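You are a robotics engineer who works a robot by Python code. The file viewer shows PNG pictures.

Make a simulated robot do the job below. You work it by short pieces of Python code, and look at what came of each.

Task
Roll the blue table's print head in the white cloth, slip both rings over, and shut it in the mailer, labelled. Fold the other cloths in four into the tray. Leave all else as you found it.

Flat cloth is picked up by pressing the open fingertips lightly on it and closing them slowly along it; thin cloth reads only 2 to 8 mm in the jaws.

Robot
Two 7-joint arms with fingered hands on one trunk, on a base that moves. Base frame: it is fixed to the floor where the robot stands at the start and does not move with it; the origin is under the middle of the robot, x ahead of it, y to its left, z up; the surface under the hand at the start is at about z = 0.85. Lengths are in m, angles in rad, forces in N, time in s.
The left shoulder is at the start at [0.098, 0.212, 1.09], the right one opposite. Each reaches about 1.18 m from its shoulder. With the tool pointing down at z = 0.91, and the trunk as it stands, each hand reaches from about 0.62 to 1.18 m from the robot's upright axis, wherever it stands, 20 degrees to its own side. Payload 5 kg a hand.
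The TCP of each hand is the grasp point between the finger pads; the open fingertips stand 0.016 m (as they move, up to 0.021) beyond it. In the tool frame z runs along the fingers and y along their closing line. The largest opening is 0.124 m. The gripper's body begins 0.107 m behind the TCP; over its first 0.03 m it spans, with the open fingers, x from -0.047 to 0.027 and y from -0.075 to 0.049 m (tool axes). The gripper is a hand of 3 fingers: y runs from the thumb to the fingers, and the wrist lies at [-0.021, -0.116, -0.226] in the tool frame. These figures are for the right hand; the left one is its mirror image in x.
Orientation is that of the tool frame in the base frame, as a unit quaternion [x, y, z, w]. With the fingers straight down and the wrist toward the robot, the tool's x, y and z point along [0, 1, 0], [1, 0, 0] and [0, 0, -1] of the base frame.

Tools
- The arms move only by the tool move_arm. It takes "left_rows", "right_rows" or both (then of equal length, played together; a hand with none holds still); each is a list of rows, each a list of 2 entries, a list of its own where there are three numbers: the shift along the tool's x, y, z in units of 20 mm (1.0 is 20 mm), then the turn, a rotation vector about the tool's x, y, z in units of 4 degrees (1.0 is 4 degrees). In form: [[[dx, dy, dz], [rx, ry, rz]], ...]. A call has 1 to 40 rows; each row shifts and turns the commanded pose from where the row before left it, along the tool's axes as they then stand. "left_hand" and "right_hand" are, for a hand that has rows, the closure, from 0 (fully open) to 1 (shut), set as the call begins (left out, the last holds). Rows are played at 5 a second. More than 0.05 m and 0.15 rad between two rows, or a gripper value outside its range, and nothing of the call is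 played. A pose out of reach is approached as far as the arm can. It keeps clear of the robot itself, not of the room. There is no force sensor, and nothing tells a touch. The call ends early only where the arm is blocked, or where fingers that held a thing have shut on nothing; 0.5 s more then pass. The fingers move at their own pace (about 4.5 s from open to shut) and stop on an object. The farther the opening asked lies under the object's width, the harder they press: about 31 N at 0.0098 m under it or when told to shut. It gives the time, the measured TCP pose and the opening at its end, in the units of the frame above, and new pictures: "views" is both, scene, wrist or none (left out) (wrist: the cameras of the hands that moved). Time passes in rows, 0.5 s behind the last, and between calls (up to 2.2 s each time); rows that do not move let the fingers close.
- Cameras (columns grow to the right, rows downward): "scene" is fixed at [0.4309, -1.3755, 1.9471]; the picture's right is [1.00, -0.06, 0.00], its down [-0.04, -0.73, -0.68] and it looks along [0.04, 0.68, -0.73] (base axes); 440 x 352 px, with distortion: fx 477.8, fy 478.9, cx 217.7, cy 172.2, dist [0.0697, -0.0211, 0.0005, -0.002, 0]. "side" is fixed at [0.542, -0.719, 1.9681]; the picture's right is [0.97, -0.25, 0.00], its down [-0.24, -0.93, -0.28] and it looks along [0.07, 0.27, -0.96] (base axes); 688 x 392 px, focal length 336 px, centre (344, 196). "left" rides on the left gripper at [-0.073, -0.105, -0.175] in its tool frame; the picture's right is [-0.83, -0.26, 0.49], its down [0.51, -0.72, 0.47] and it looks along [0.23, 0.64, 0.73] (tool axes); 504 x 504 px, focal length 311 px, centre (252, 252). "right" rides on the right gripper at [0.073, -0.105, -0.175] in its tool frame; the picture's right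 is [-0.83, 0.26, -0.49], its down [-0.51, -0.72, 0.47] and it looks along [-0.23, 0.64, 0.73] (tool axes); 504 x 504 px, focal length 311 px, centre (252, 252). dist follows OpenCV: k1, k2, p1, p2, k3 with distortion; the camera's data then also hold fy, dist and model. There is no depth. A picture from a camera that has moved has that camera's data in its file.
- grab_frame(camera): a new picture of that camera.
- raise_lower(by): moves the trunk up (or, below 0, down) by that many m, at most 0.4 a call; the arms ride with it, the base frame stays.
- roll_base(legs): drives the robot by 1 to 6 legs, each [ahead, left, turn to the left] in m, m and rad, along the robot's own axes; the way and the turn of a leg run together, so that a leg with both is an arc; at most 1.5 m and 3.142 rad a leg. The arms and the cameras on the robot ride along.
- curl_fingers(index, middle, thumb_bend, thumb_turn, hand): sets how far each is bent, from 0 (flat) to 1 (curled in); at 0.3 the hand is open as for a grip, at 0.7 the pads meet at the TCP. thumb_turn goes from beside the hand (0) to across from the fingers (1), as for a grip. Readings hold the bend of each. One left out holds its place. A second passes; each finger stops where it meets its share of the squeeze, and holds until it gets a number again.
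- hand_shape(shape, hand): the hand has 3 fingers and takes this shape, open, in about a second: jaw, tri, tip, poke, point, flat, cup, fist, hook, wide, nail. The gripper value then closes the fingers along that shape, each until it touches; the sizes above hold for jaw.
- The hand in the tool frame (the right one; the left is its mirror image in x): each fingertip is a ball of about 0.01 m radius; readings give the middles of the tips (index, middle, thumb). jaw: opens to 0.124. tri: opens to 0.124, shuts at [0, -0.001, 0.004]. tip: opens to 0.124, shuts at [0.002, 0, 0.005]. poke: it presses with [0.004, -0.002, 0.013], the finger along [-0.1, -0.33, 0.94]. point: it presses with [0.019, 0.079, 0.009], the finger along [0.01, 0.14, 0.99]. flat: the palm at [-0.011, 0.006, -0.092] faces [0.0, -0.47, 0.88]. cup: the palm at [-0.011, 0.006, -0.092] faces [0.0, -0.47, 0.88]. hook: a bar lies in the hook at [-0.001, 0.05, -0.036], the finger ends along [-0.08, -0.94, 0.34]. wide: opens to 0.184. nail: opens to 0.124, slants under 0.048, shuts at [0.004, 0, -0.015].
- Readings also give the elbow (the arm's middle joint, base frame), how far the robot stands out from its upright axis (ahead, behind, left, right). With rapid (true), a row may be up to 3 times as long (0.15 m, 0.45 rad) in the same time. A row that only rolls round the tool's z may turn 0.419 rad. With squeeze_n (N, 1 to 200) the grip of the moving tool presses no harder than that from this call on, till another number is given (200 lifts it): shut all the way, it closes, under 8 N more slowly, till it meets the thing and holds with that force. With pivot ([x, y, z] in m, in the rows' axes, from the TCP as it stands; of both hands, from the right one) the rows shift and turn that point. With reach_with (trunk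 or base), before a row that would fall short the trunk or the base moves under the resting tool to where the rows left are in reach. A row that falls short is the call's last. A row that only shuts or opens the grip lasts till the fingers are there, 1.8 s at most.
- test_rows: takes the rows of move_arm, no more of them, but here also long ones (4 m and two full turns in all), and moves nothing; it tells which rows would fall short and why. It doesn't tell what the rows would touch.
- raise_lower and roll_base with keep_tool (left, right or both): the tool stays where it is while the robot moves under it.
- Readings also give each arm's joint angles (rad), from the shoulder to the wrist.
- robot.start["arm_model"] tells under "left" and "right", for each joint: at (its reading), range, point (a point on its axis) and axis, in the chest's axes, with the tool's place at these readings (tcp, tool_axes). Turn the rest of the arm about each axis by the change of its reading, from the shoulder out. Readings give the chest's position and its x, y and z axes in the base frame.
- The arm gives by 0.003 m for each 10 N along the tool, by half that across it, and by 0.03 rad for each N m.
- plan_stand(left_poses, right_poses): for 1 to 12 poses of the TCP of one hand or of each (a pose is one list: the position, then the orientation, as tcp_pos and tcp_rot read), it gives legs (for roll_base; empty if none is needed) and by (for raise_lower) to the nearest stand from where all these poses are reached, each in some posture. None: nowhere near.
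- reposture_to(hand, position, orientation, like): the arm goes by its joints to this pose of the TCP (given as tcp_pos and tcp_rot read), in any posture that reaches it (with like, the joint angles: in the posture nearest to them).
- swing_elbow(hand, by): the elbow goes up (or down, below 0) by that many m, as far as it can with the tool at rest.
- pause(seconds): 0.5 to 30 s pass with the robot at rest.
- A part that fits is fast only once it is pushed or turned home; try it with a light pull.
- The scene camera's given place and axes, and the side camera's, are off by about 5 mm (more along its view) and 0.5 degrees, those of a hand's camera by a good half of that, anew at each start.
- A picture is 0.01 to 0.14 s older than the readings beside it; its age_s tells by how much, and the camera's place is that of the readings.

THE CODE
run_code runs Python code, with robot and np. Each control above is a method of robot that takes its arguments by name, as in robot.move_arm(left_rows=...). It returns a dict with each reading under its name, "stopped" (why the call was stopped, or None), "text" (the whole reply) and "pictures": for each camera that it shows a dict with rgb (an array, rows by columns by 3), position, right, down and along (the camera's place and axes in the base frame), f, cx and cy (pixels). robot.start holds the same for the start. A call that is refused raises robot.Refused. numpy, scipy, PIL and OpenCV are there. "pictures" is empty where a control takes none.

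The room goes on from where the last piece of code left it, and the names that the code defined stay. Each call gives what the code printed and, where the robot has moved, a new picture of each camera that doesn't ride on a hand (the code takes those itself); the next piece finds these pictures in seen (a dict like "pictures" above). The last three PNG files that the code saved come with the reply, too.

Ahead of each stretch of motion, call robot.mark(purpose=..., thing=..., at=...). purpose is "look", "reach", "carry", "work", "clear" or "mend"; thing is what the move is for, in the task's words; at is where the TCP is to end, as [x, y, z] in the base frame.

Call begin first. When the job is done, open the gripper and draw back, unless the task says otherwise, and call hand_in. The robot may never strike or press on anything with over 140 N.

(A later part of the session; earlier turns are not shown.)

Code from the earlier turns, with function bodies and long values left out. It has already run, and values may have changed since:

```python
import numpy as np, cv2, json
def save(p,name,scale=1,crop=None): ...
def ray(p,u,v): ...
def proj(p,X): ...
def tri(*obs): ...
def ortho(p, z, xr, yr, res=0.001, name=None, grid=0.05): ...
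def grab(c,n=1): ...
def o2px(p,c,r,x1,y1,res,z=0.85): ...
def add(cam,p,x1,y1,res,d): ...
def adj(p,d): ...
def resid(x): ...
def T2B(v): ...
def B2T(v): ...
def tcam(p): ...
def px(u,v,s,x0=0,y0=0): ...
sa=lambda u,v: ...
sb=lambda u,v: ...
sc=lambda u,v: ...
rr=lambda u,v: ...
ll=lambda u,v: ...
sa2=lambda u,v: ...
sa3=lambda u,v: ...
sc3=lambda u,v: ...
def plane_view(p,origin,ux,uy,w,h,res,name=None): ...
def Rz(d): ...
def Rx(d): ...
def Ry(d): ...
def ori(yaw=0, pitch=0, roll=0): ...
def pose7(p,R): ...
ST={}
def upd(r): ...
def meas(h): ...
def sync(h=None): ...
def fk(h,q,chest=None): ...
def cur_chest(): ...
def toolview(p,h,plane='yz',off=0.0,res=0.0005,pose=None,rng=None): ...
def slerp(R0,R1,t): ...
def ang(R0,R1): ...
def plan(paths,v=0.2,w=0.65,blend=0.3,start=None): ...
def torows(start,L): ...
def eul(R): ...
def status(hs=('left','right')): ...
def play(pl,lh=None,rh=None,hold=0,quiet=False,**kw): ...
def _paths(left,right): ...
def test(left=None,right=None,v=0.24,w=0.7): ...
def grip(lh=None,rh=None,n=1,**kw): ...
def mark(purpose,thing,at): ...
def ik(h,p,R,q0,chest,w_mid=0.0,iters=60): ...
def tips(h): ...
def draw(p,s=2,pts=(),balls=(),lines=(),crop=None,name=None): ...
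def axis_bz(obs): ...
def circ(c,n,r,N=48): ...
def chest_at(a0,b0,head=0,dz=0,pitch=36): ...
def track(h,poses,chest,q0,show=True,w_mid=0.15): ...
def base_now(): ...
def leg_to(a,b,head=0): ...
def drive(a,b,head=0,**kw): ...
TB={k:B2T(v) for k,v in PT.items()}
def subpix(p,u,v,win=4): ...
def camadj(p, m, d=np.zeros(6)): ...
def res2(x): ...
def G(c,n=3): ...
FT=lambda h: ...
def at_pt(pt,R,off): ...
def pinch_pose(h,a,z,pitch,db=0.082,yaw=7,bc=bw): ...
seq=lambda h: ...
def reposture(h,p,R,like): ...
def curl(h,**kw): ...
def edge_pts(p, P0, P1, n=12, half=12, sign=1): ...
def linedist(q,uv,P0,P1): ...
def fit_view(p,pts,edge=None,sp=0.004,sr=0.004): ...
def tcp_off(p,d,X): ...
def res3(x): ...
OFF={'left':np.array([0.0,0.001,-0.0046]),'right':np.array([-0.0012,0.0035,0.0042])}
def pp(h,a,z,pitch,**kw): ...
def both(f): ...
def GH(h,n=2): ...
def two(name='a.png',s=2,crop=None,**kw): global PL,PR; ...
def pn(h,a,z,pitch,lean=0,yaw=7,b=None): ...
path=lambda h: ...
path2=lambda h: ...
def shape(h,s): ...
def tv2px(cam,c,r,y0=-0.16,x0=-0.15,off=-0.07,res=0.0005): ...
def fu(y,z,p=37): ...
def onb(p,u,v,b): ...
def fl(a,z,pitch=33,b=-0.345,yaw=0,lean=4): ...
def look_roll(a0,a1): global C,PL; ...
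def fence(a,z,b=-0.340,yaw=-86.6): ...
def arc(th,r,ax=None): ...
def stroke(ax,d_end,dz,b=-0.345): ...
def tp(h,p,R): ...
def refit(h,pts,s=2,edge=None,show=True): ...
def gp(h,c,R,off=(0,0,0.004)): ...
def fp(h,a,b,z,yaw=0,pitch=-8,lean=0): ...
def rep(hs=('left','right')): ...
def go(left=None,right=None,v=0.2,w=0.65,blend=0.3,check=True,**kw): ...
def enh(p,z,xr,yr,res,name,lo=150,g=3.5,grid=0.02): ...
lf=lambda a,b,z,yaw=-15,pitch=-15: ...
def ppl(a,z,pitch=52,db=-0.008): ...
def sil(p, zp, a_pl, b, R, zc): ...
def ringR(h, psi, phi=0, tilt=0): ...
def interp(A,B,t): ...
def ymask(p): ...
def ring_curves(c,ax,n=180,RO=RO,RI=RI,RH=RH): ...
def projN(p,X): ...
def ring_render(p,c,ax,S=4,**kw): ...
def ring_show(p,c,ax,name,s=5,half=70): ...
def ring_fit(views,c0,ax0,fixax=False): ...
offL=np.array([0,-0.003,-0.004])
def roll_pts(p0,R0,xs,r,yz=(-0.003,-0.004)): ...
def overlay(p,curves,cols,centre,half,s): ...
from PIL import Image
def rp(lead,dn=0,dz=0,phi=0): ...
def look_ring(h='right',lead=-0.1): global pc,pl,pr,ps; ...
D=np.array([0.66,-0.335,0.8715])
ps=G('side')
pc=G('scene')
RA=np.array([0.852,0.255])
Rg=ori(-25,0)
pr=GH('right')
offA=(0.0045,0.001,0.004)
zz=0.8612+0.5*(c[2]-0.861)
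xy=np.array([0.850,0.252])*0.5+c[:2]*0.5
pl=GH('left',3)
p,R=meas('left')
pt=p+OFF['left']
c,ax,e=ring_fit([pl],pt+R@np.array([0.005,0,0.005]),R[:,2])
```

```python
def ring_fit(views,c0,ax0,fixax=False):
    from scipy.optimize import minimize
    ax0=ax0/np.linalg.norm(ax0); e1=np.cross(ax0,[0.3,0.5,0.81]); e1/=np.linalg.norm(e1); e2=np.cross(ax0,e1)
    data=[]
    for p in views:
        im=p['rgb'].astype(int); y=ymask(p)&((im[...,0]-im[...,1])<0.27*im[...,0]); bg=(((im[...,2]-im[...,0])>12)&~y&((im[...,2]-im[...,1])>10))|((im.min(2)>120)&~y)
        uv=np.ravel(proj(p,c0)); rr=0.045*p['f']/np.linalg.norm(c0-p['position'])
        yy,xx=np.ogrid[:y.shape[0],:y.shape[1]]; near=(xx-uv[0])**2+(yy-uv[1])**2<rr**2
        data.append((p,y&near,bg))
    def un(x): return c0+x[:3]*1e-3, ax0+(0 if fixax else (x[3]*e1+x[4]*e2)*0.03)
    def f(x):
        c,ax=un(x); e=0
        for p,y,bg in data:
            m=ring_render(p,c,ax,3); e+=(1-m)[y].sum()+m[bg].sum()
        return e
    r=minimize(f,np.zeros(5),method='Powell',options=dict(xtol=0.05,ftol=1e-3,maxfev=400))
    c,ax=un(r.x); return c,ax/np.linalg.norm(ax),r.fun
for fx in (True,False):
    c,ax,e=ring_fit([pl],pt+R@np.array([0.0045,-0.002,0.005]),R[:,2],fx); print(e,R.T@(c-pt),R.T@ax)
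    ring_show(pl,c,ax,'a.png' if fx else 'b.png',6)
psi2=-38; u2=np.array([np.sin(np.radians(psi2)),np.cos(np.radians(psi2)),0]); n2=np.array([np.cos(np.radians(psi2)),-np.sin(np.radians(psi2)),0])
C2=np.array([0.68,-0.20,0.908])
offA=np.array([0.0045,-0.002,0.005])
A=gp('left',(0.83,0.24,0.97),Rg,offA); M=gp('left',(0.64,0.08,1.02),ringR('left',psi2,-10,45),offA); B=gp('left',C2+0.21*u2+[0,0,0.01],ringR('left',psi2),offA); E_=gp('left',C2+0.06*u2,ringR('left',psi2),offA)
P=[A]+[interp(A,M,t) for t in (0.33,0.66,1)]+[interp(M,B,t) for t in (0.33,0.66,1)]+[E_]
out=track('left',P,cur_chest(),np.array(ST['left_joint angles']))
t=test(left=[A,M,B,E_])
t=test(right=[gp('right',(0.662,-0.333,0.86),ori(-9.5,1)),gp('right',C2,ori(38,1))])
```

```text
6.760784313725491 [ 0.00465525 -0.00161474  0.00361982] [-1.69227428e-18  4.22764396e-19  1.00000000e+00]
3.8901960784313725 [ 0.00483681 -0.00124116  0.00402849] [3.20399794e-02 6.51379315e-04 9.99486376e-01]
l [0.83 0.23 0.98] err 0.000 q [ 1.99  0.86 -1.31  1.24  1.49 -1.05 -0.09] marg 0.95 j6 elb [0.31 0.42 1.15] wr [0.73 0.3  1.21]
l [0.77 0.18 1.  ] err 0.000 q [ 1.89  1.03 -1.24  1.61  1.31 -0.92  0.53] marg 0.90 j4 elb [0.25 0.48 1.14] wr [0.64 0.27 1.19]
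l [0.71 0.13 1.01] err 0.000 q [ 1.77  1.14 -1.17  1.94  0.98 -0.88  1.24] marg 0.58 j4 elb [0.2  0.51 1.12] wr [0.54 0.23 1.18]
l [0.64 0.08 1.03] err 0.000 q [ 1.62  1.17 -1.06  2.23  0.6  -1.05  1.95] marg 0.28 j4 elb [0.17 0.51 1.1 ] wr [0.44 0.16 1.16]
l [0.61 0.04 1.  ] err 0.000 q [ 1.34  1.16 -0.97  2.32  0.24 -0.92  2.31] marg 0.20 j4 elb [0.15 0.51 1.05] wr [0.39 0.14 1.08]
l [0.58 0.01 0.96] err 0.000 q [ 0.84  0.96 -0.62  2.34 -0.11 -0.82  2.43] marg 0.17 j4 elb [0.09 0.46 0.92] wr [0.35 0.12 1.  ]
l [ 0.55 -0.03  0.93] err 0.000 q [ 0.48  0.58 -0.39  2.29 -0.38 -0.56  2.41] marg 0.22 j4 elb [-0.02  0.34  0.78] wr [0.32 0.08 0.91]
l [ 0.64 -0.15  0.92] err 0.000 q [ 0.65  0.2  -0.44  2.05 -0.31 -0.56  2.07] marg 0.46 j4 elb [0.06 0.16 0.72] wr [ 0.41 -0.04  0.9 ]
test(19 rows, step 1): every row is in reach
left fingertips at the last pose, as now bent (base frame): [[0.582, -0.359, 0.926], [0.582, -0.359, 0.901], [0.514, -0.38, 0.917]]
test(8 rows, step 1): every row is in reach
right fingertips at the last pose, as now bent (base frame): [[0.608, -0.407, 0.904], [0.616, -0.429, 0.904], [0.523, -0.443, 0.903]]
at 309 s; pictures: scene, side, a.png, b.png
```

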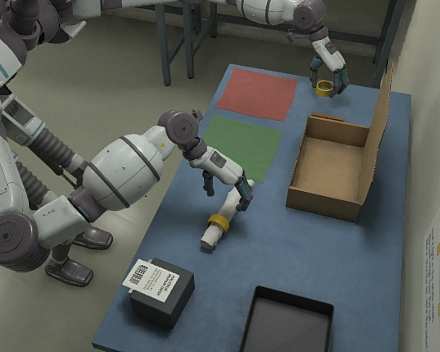

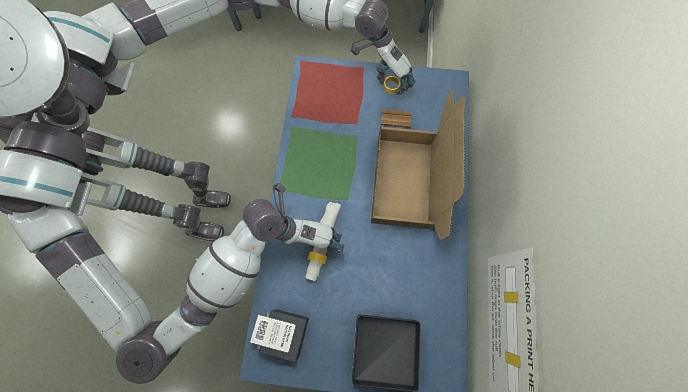

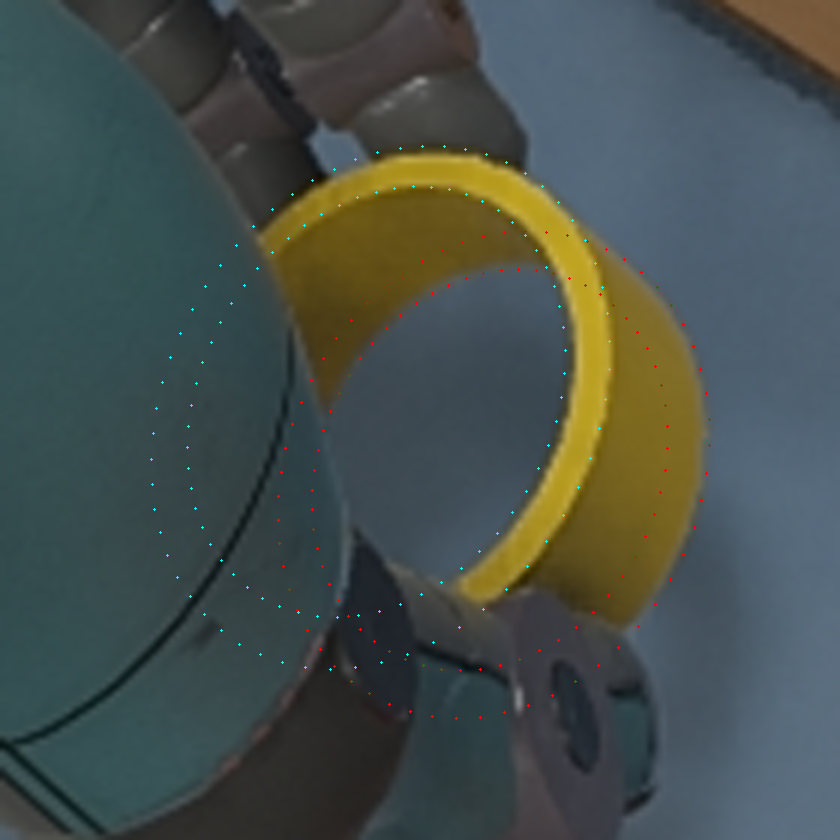

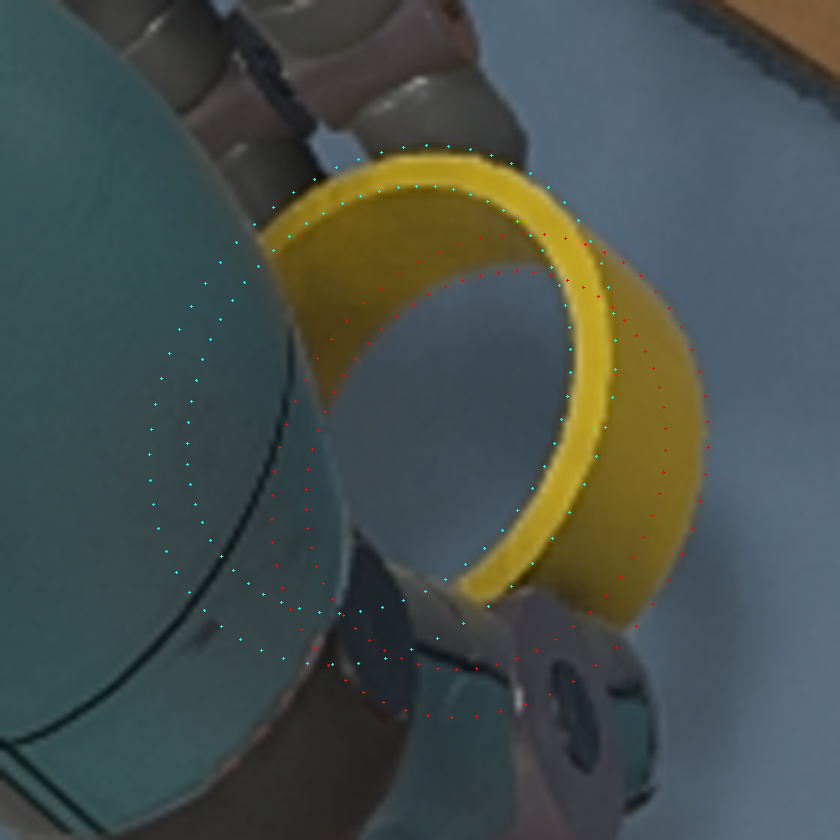

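```python
offA=np.array([0.0048,-0.0013,0.004])
A=gp('left',(0.83,0.24,0.97),Rg,offA); M=gp('left',(0.64,0.08,1.02),ringR('left',psi2,-10,45),offA); B=gp('left',C2+0.225*u2+[0,0,0.012],ringR('left',psi2),offA)
RH_=ori(-9.5,1); GC=np.array([0.663,-0.331,0.860])
mark('reach','roll (print head in the white cloth)',gp('right',GC,RH_)[0])
go(left=[A,M,B],right=[gp('right',GC+[0,0,0.068],RH_),gp('right',GC+[0,0,0.035],RH_),gp('right',GC+[0,0,0.001],RH_)],v=0.22,w=0.65)
print(tips('right')+OFF['right'])
pr=GH('right'); save(pr,'a.png',2); enh(pr,0.871,(0.58,0.76),(-0.50,-0.14),0.0003,'c.png',lo=40,g=1.4,grid=0.01)
pl=GH('left'); save(pl,'b.png',2)
```

```text
rows 19 t 313.1
left tcp [ 0.5394 -0.0201  0.9301] z=[ 0.62 -0.79 -0.  ] y=[ 0.79  0.62 -0.  ] err mm [-0.6 -0.4  0.7] deg 0.1 w 0.0468 q [0.745, 0.932, -0.784, 2.318, -0.688, -0.777, 3.004] elb [0.06 0.45 0.89]
right tcp [ 0.6638 -0.3348  0.8641] z=[ 0.01 -0.   -1.  ] y=[ 0.99 -0.17  0.01] err mm [-0.3 -0.3  3.3] deg 0.2 w 0.0714 q [1.543, 0.843, -1.063, 1.941, 0.656, -1.463, 1.112] elb [ 0.27 -0.68  1.02]
[[ 0.70843749 -0.33125691  0.86415624]
 [ 0.70465934 -0.35445133  0.86403618]
 [ 0.61777439 -0.32348779  0.86364471]]
at 313 s; pictures: scene, side, a.png, c.png, b.png
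```

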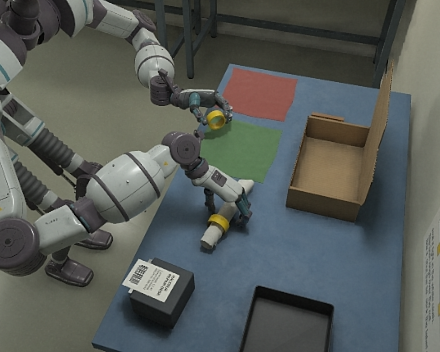

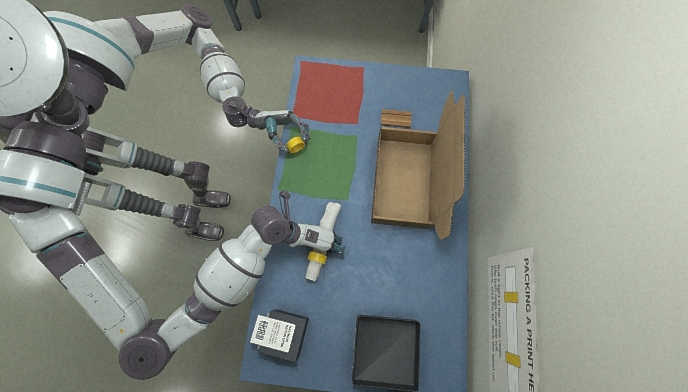

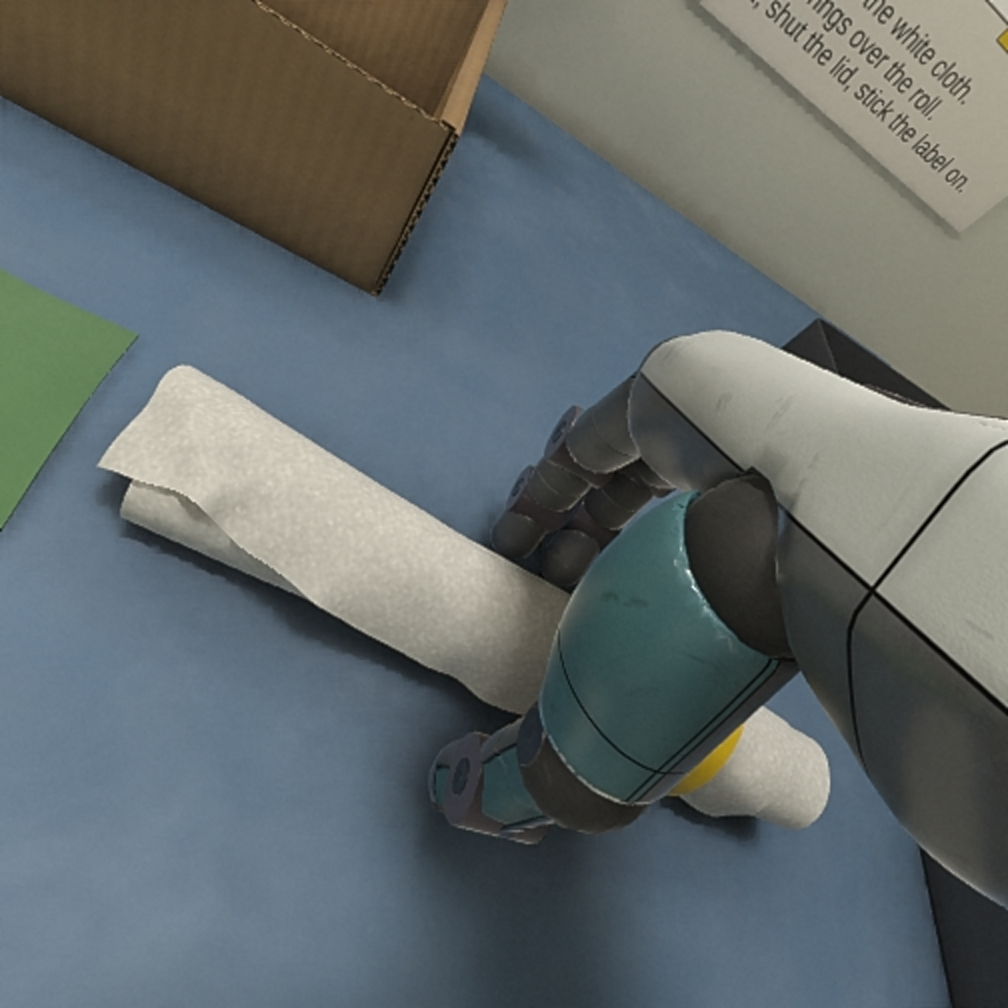

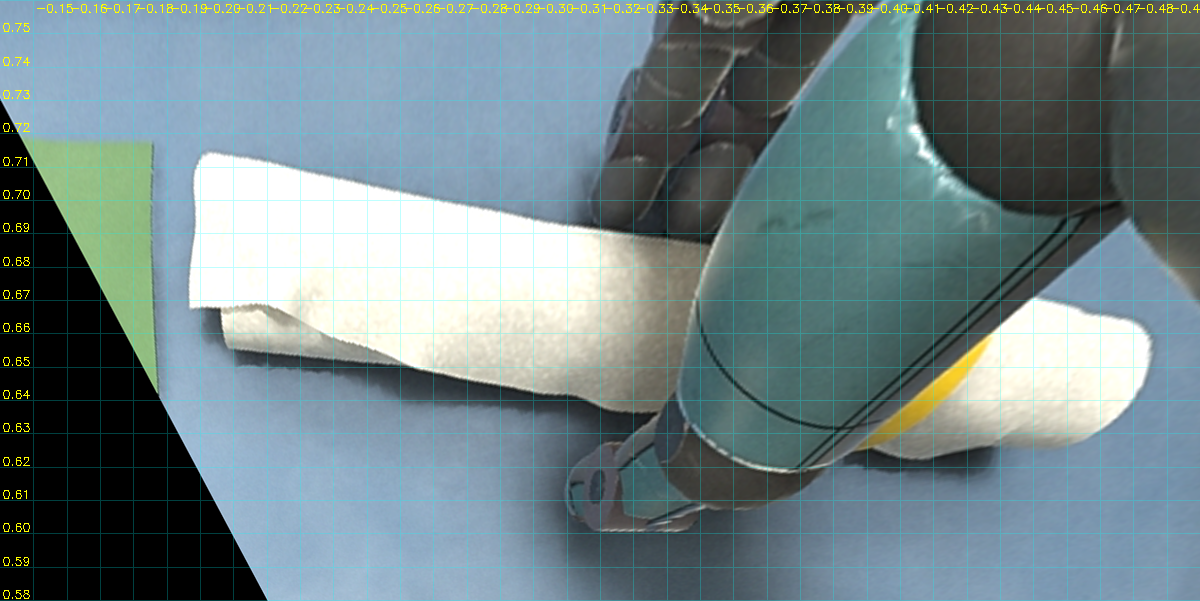

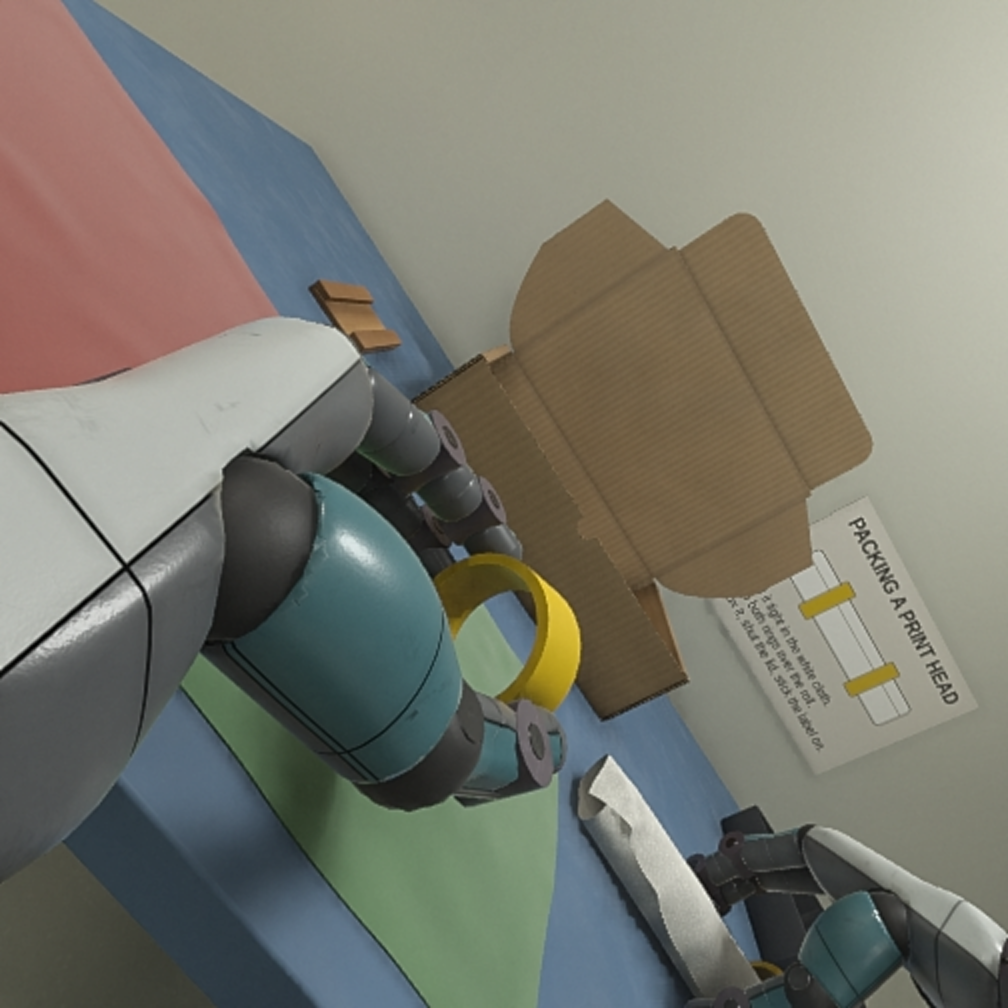

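```python
r=robot.grab_frame(camera='right'); 
try: upd(r)
except Exception as e: print('x',e)
status(('right',)); print(tips('right')+OFF['right'])
print(TB)
pr=GH('right')
for k in TB: print(k,np.round(np.ravel(proj(pr,TB[k]))*2,1))
```

```text
right tcp [ 0.6638 -0.3348  0.8641] z=[ 0.01 -0.   -1.  ] y=[ 0.99 -0.17  0.01] err mm [-0.3 -0.3  3.3] deg 0.2 w 0.0714 q [1.543, 0.843, -1.063, 1.941, 0.656, -1.463, 1.112] elb [ 0.27 -0.68  1.02]
[[ 0.70843749 -0.33125691  0.86415624]
 [ 0.70465934 -0.35445133  0.86403618]
 [ 0.61777439 -0.32348779  0.86364471]]
{'tFL': array([1.15126671, 0.3928904 , 0.84796058]), 'rFL': array([0.7427529 , 0.36789838, 0.84985254]), 'rFR': array([0.74206205, 0.11752449, 0.84994502]), 'rNR': array([0.49118361, 0.12173299, 0.84986444]), 'rNL': array([0.49167529, 0.3692342 , 0.84982532]), 'gFL': array([0.74596681, 0.07169815, 0.84961834]), 'gFR': array([ 0.73617177, -0.18042502,  0.84968421]), 'gNR': array([ 0.4846777 , -0.16695513,  0.8498439 ]), 'gNL': array([0.49745137, 0.08471948, 0.84987418]), 'wFL': array([ 0.79847329, -0.21530569,  0.84987707]), 'wFR': array([ 0.7942126 , -0.46953483,  0.84980399]), 'wNL': array([ 0.49661994, -0.20750554,  0.8498439 ]), 'wNR': array([ 0.49214271, -0.46151193,  0.84973673]), 'ringA': array([0.85178328, 0.25483046, 0.87392474]), 'ringB': array([ 0.84763857, -0.44308061,  0.87285117]), 'bNLt': array([0.82366395, 0.06806263, 0.93548251]), 'bNRt': array([ 0.8228, -0.2478,  0.9355]), 'bNRb': array([ 0.82299738, -0.24857476,  0.84808425]), 'bNLb': array([0.82381606, 0.07061944, 0.8478439 ])}
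tFL [-761.1 -816.4]
rFL [-8176.3 -3451. ]
rFR [-1394.8  -374.7]
rNR [9895.9  112.7]
rNL [4069.5  939.9]
gFL [-987.1 -202.9]
gFR [142.7 335.2]
gNR [-1112.1  1771.2]
gNL [21393.6  -936.6]
wFL [293.3 283.9]
wFR [726.6 510.7]
wNL [-456.2 1507.2]
wNR [ 823.6 1386.8]
ringA [-1795.3 -1070.1]
ringB [712.7 401.6]
bNLt [-882.4 -758.4]
bNRt [453.7 122.2]
bNRb [376. 292.]
bNLb [-581.1 -216.7]
at 313 s; pictures: none, as the robot has not moved
```

```python
pr=GH('right',3)
ims=[]
for k in ('gFR','bNRt','bNRb'):
    ims.append(overlay(pr,[TB[k][None,:]],[(255,0,0)],TB[k],15,14))
Image.fromarray(np.hstack(ims)).save('a.png')
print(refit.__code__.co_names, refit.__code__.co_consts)
old=OFF['right'].copy()
print(refit('right',{'gFR':(138,335.5),'bNRt':(456,129),'bNRb':(378,294)},show=False)); print(old,OFF['right'])
```

```text
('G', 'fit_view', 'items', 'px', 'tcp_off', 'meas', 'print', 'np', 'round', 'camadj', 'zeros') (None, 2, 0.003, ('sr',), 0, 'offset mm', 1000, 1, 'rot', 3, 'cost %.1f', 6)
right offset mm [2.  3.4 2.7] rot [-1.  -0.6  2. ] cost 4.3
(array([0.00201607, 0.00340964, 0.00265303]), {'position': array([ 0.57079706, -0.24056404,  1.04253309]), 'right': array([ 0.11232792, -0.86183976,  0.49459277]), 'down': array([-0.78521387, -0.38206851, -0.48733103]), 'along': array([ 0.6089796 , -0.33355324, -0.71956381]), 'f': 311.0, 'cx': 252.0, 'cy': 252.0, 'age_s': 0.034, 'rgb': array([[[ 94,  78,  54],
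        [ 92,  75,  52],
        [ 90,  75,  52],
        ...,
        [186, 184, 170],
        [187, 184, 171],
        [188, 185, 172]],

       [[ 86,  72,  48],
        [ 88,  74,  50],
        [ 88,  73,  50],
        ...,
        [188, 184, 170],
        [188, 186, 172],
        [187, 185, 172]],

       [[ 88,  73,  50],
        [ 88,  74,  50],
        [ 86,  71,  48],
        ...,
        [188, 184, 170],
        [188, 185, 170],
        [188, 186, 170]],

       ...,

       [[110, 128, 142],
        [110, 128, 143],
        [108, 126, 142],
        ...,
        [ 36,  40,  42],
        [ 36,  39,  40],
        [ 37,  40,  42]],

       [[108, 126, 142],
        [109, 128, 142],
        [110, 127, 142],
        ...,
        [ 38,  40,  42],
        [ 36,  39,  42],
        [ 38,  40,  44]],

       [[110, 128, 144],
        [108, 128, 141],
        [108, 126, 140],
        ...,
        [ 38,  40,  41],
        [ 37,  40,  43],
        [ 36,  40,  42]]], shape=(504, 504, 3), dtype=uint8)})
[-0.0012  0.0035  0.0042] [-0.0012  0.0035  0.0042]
at 313 s; pictures: a.png
```

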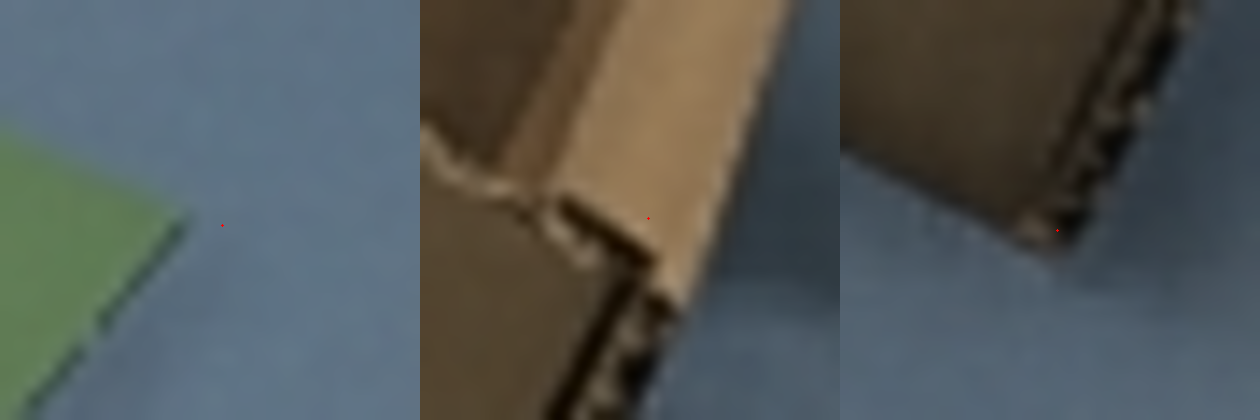

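```python
OFF['right']=np.array([0.002,0.0034,0.0027])
GC=np.array([0.666,-0.331,0.8615])
go(right=[gp('right',GC,RH_)],v=0.02,quiet=True)
grip(rh=0.84,squeeze_n=22)
print(tips('right')+OFF['right'],ST['right_width'],ST['right_fingertips'])
pr0=GH('right'); save(pr0,'a.png',2); p0,R0=meas('right'); p0=p0+OFF['right']
mark('carry','roll (print head in the white cloth)',gp('right',C2,ori(38,1))[0])
go(right=[gp('right',GC+[0,0,0.016],RH_)],v=0.025)
print(ST['right_width'],ST['right_fingertips'])
pr=GH('right'); save(pr,'b.png',2)
pl=GH('left'); save(pl,'c.png',5,crop=(270,340,470,504))
```

```text
rows 1 t 315.8
right tcp [ 0.6627 -0.3345  0.8644] z=[ 0.01 -0.   -1.  ] y=[ 0.99 -0.17  0.01] err mm [-1.2 -0.1  1.6] deg 0.2 w 0.0252 q [1.541, 0.845, -1.061, 1.944, 0.654, -1.464, 1.112] elb [ 0.27 -0.68  1.02]
[[ 0.68683894 -0.32552556  0.86220809]
 [ 0.68324503 -0.3500686   0.86179263]
 [ 0.63565071 -0.3259846   0.8625748 ]] 0.0252 [[0.0091, 0.0208, 0.0052], [-0.0157, 0.0213, 0.0056], [0.0002, -0.0296, 0.0041]]
rows 5 t 317.8
right tcp [ 0.6636 -0.3351  0.8784] z=[ 0.02 -0.   -1.  ] y=[ 0.99 -0.16  0.02] err mm [-0.3 -0.7 -0.4] deg 0.1 w 0.0252 q [1.553, 0.845, -1.049, 1.955, 0.665, -1.484, 1.107] elb [ 0.27 -0.68  1.02]
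0.0252 [[0.0079, 0.0212, 0.0046], [-0.0162, 0.021, 0.0063], [-0.0004, -0.031, 0.0044]]
at 318 s; pictures: scene, side, a.png, b.png, c.png
```

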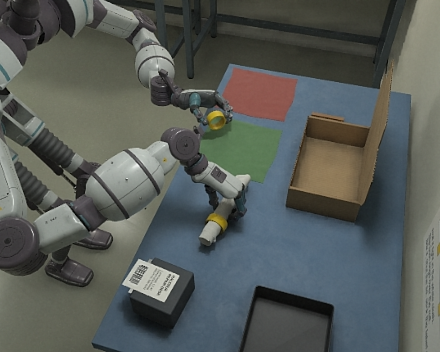

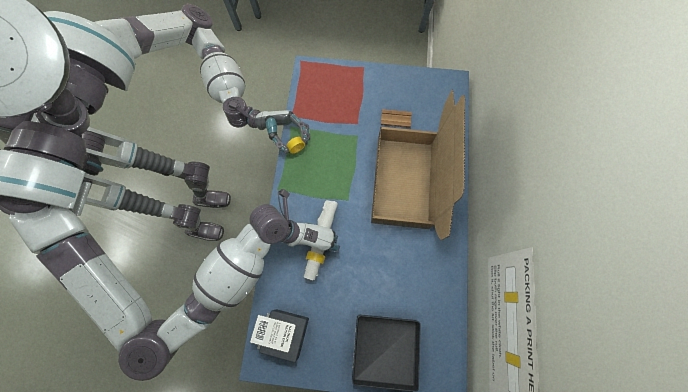

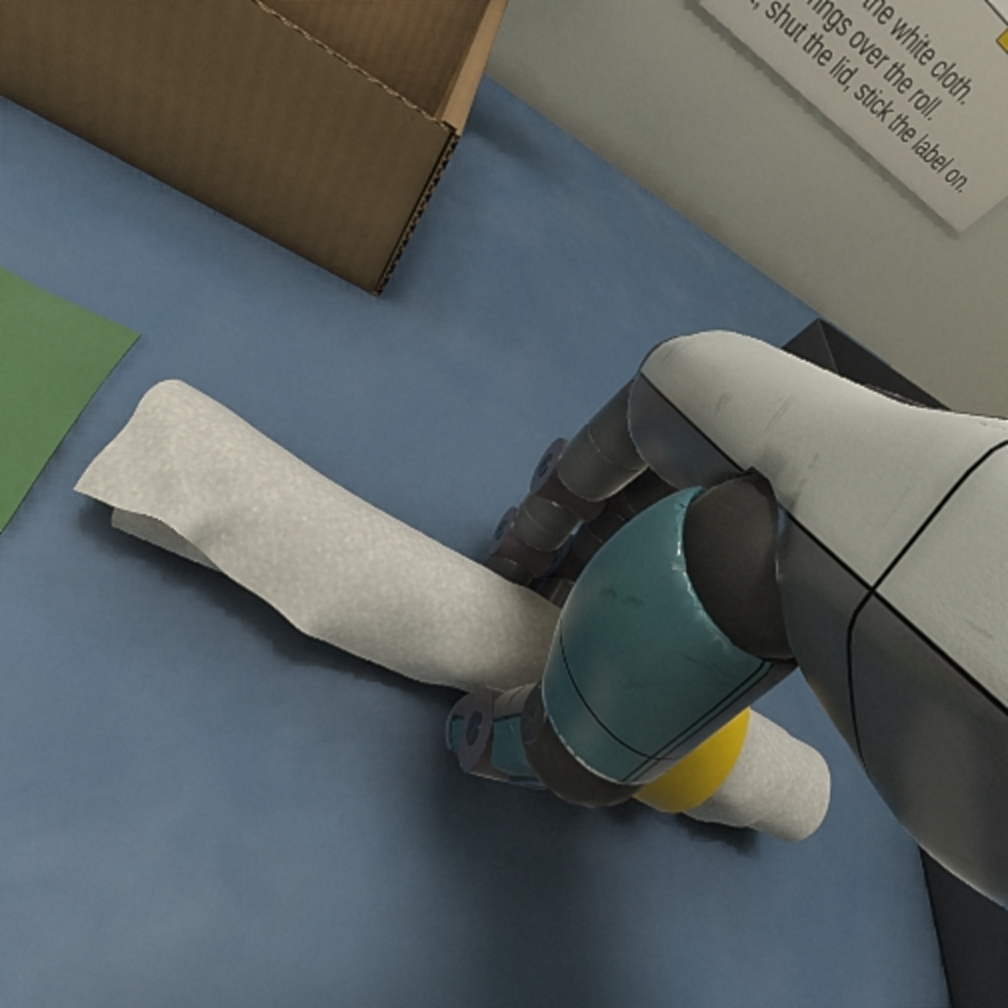

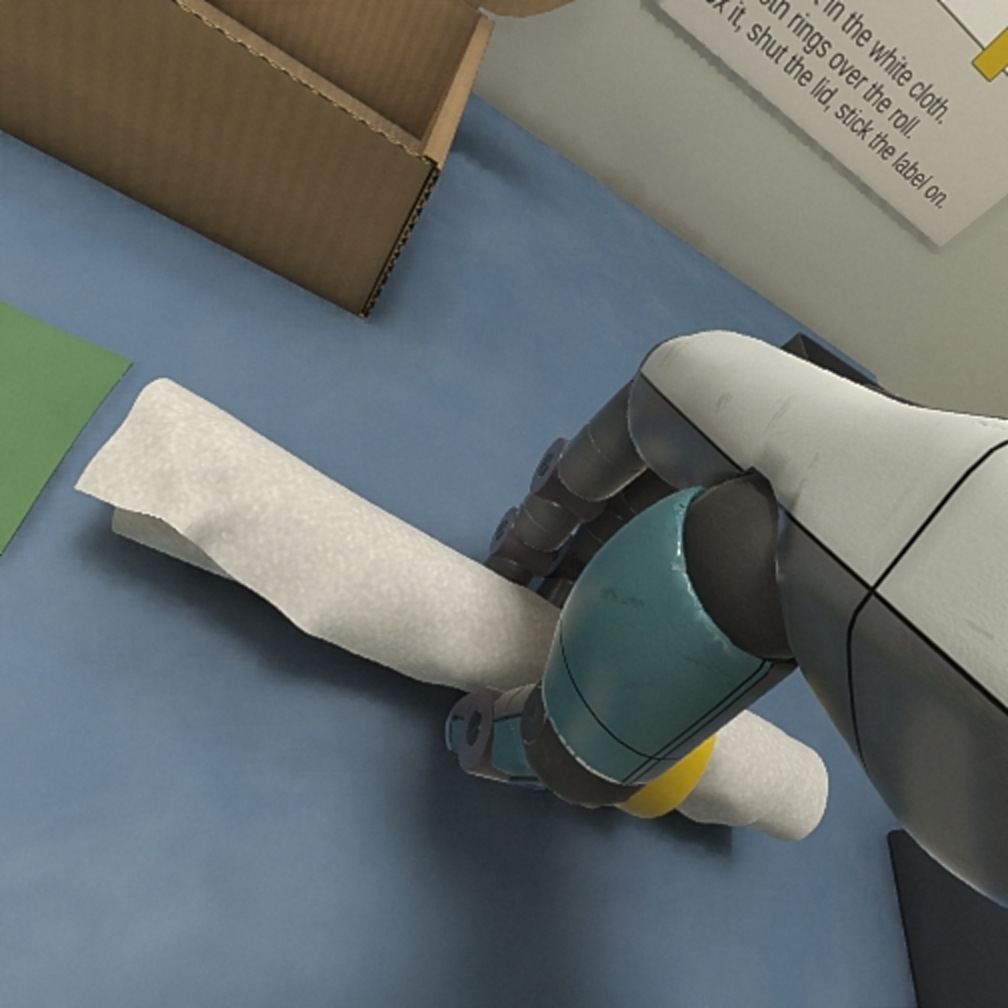

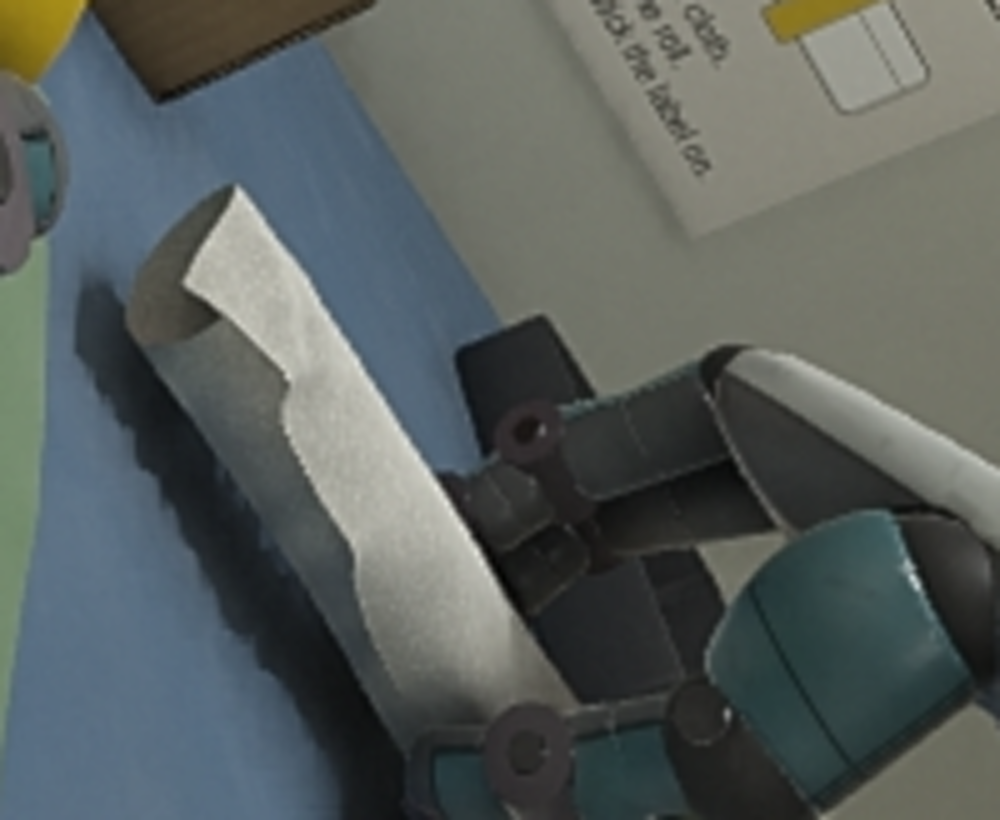

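```python
offRr=np.array([0,-0.0045,-0.004]); C2=np.array([0.68,-0.20,0.910])
RLr=ringR('left',psi2)
Rhold=ori(38,1)@Ry(np.radians(0)) if False else ori(38,1)
go(right=[gp('right',(0.665,-0.32,0.90),ori(-6,1),offRr),gp('right',(0.675,-0.26,0.908),ori(15,1),offRr),gp('right',C2,Rhold,offRr)],
   left=[gp('left',C2+0.222*u2+[0,0,0.008],RLr,offA),gp('left',C2+0.21*u2+[0,0,0.002],RLr,offA),gp('left',C2+0.195*u2+[0,0,-0.004],RLr,offA)],v=0.08,w=0.38)
print(ST['right_width'])
pl=GH('left',2); pr=GH('right',2); ps=G('side',2); pc=G('scene',2)
E=C2+0.14*u2
Image.fromarray(overlay(pl,[],[],E,90,6)).save('a.png')
Image.fromarray(overlay(pr,[],[],E,130,4)).save('b.png')
Image.fromarray(np.hstack([overlay(ps,[],[],E,30,14),overlay(pc,[],[],E,35,12)])).save('c.png')
```

```text
rows 13 t 321.1
left tcp [ 0.5586 -0.0441  0.9158] z=[ 0.61 -0.79 -0.  ] y=[ 0.79  0.61 -0.  ] err mm [ 0.1 -0.8  0.4] deg 0.3 w 0.048 q [0.565, 0.651, -0.517, 2.262, -0.517, -0.614, 2.606] elb [0.02 0.36 0.8 ]
right tcp [ 0.6816 -0.2011  0.9029] z=[ 0.01  0.01 -1.  ] y=[0.79 0.61 0.02] err mm [-0.  -0.6 -0.5] deg 0.1 w 0.0252 q [1.658, 0.705, -1.084, 1.792, 1.07, -1.178, 0.318] elb [ 0.33 -0.63  1.03]
0.0252
at 321 s; pictures: scene, side, a.png, b.png, c.png
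```

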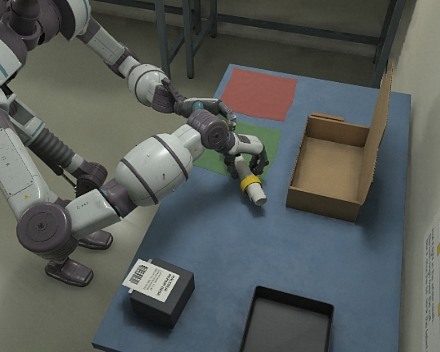

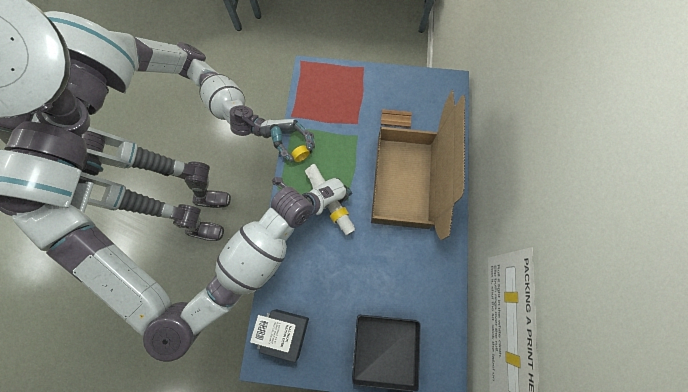

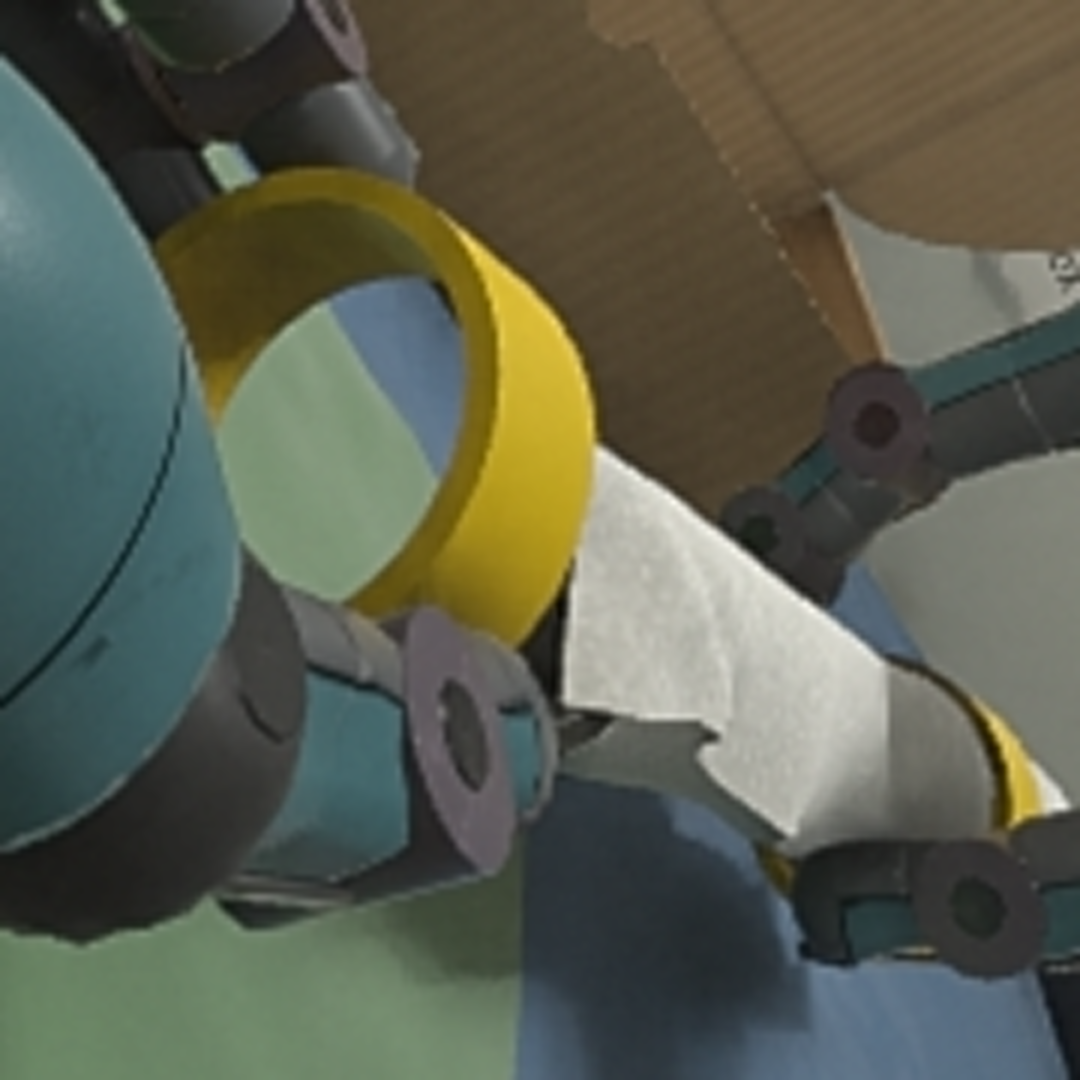

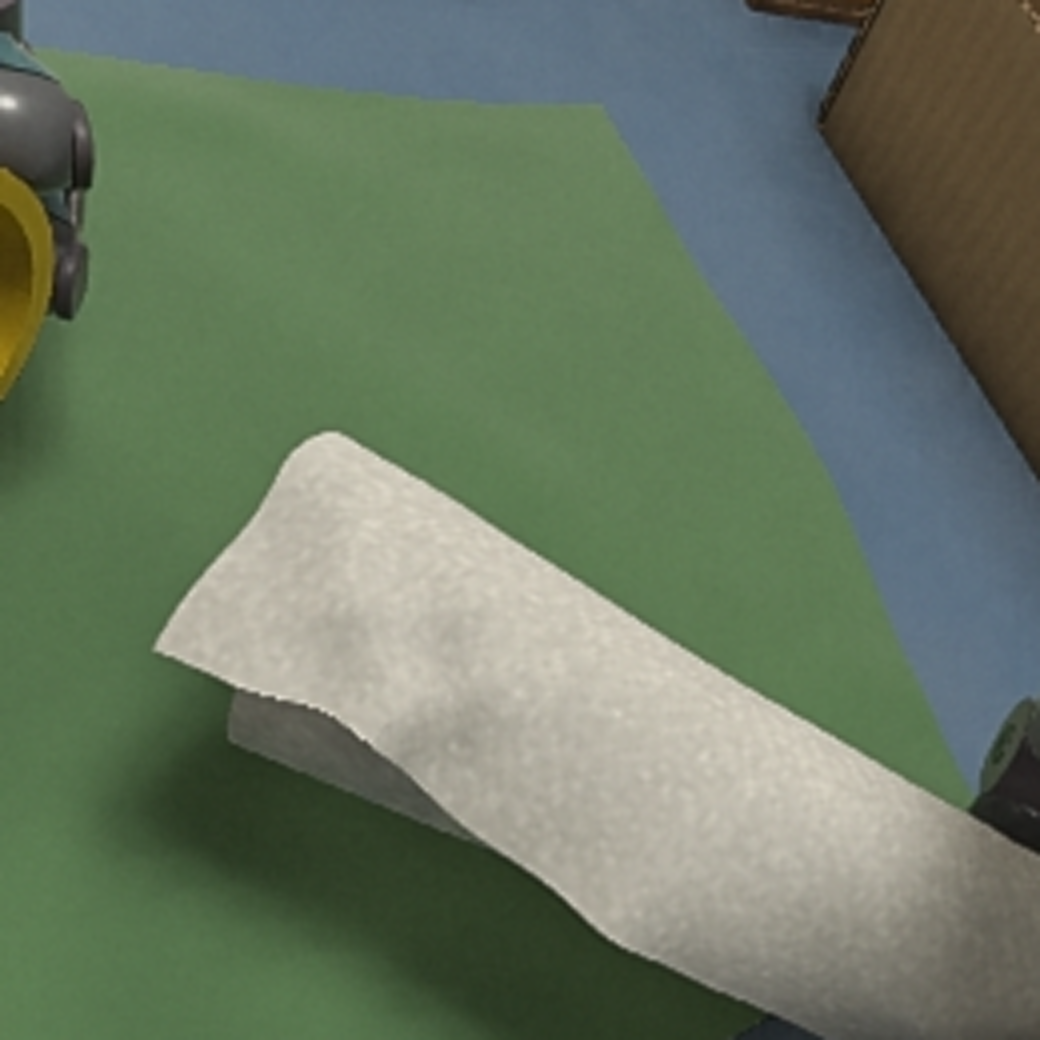

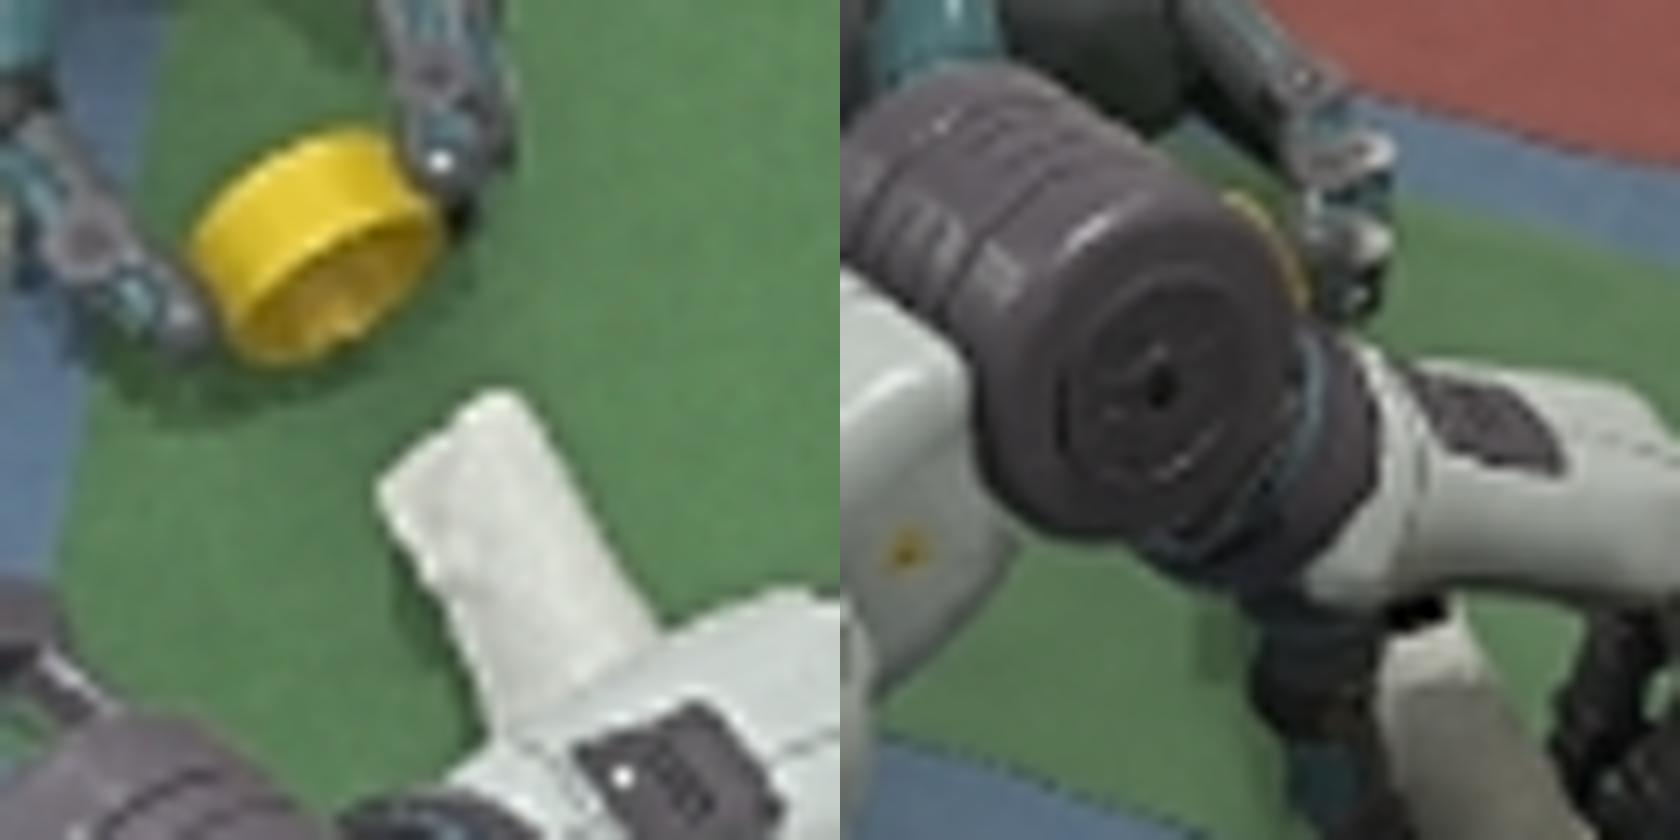

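```python
def crop_org(p,centre,half):
    uv=np.ravel(proj(p,centre)); H_,W_=p['rgb'].shape[:2]
    return int(np.clip(uv[0]-half,0,W_-2*half)), int(np.clip(uv[1]-half,0,H_-2*half))
def cp(p,centre,half,s,x,y):
    x0,y0=crop_org(p,centre,half); return (x0+(x+0.5)/s-0.5, y0+(y+0.5)/s-0.5)
def rf(X): d=np.asarray(X)-C2; return np.round(np.array([d@u2,d@n2,d[2]])*1000,1)
def rdir(p,uv):
    r=ray(p,*uv); r=r[1] if isinstance(r,tuple) else r; return r/np.linalg.norm(r)
def tri2(obs):
    A=np.zeros((3,3)); b=np.zeros(3)
    for p,uv in obs:
        d=rdir(p,uv); M=np.eye(3)-np.outer(d,d); A+=M; b+=M@p['position']
    X=np.linalg.solve(A,b); return X,[round(float(np.linalg.norm(np.cross(X-p['position'],rdir(p,uv))))*1000,1) for p,uv in obs]
L_=lambda x,y:(pl,cp(pl,E,90,6,x,y)); R_=lambda x,y:(pr,cp(pr,E,130,4,x,y)); S_=lambda x,y:(ps,cp(ps,E,30,14,x,y))
for nm,o in dict(corner=[L_(562,708),R_(155,650)],corner3=[L_(562,708),R_(155,650),S_(378,487)],inner=[L_(553,768),R_(230,742)],kink=[L_(718,738),R_(325,710)],bulge=[L_(790,838),R_(615,942)],far=[R_(325,432),S_(497,390)]).items():
    X,e=tri2(o); print(nm,rf(X),e)
pL,RLm=meas('left'); pL=pL+OFF['left']; cA=pL+RLm@offA; print('ring',rf(cA))
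c,ax,e=ring_fit([ps],cA,RLm[:,2],True); print('ring side',rf(c),e)
save(pl,'a.png',2); save(pr,'b.png',2)
for k in TB:
    for nm,p in (('L',pl),('R',pr)):
        uv=np.ravel(proj(p,TB[k]))*2
        if (0<uv).all() and (uv<1008).all() and k[0] in 'bg': print(nm,k,np.round(uv,1))
print(rf(pl['position']),rf(pr['position']),rf(ps['position']))
```

```text
corner [134.8 -18.5  -6.4] [0.7, 0.7]
corner3 [135.7 -18.6  -6. ] [0.9, 1.0, 1.0]
inner [122.  -21.1 -15.1] [0.3, 0.3]
kink [110.  -22.    5.9] [1.6, 1.6]
bulge [ 61.8 -27.1  -2.7] [0.0, 0.0]
far [135.3  16.5  10.8] [1.1, 1.1]
ring [194.3  -0.4  -3.6]
ring side [198.7   0.8  -3.1] 2.776470588235295
L gFL [343.4 387.2]
R gFL [299.4 211.8]
L gFR [558.4 705.1]
R gFR [509.9 600.3]
L bNLt [477.9 314.2]
R bNLt [471.8  97. ]
L bNRt [695.9 659.3]
R bNRt [822.6 590. ]
L bNRb [601.4 706.5]
R bNRb [684.4 654.2]
L bNLb [378.6 379.1]
R bNLb [409.  222.3]
[ 373.2 -105.    75.7] [  73.8 -105.2  171.2] [-272.  -115.6 1061.6]
at 321 s; pictures: a.png, b.png
```

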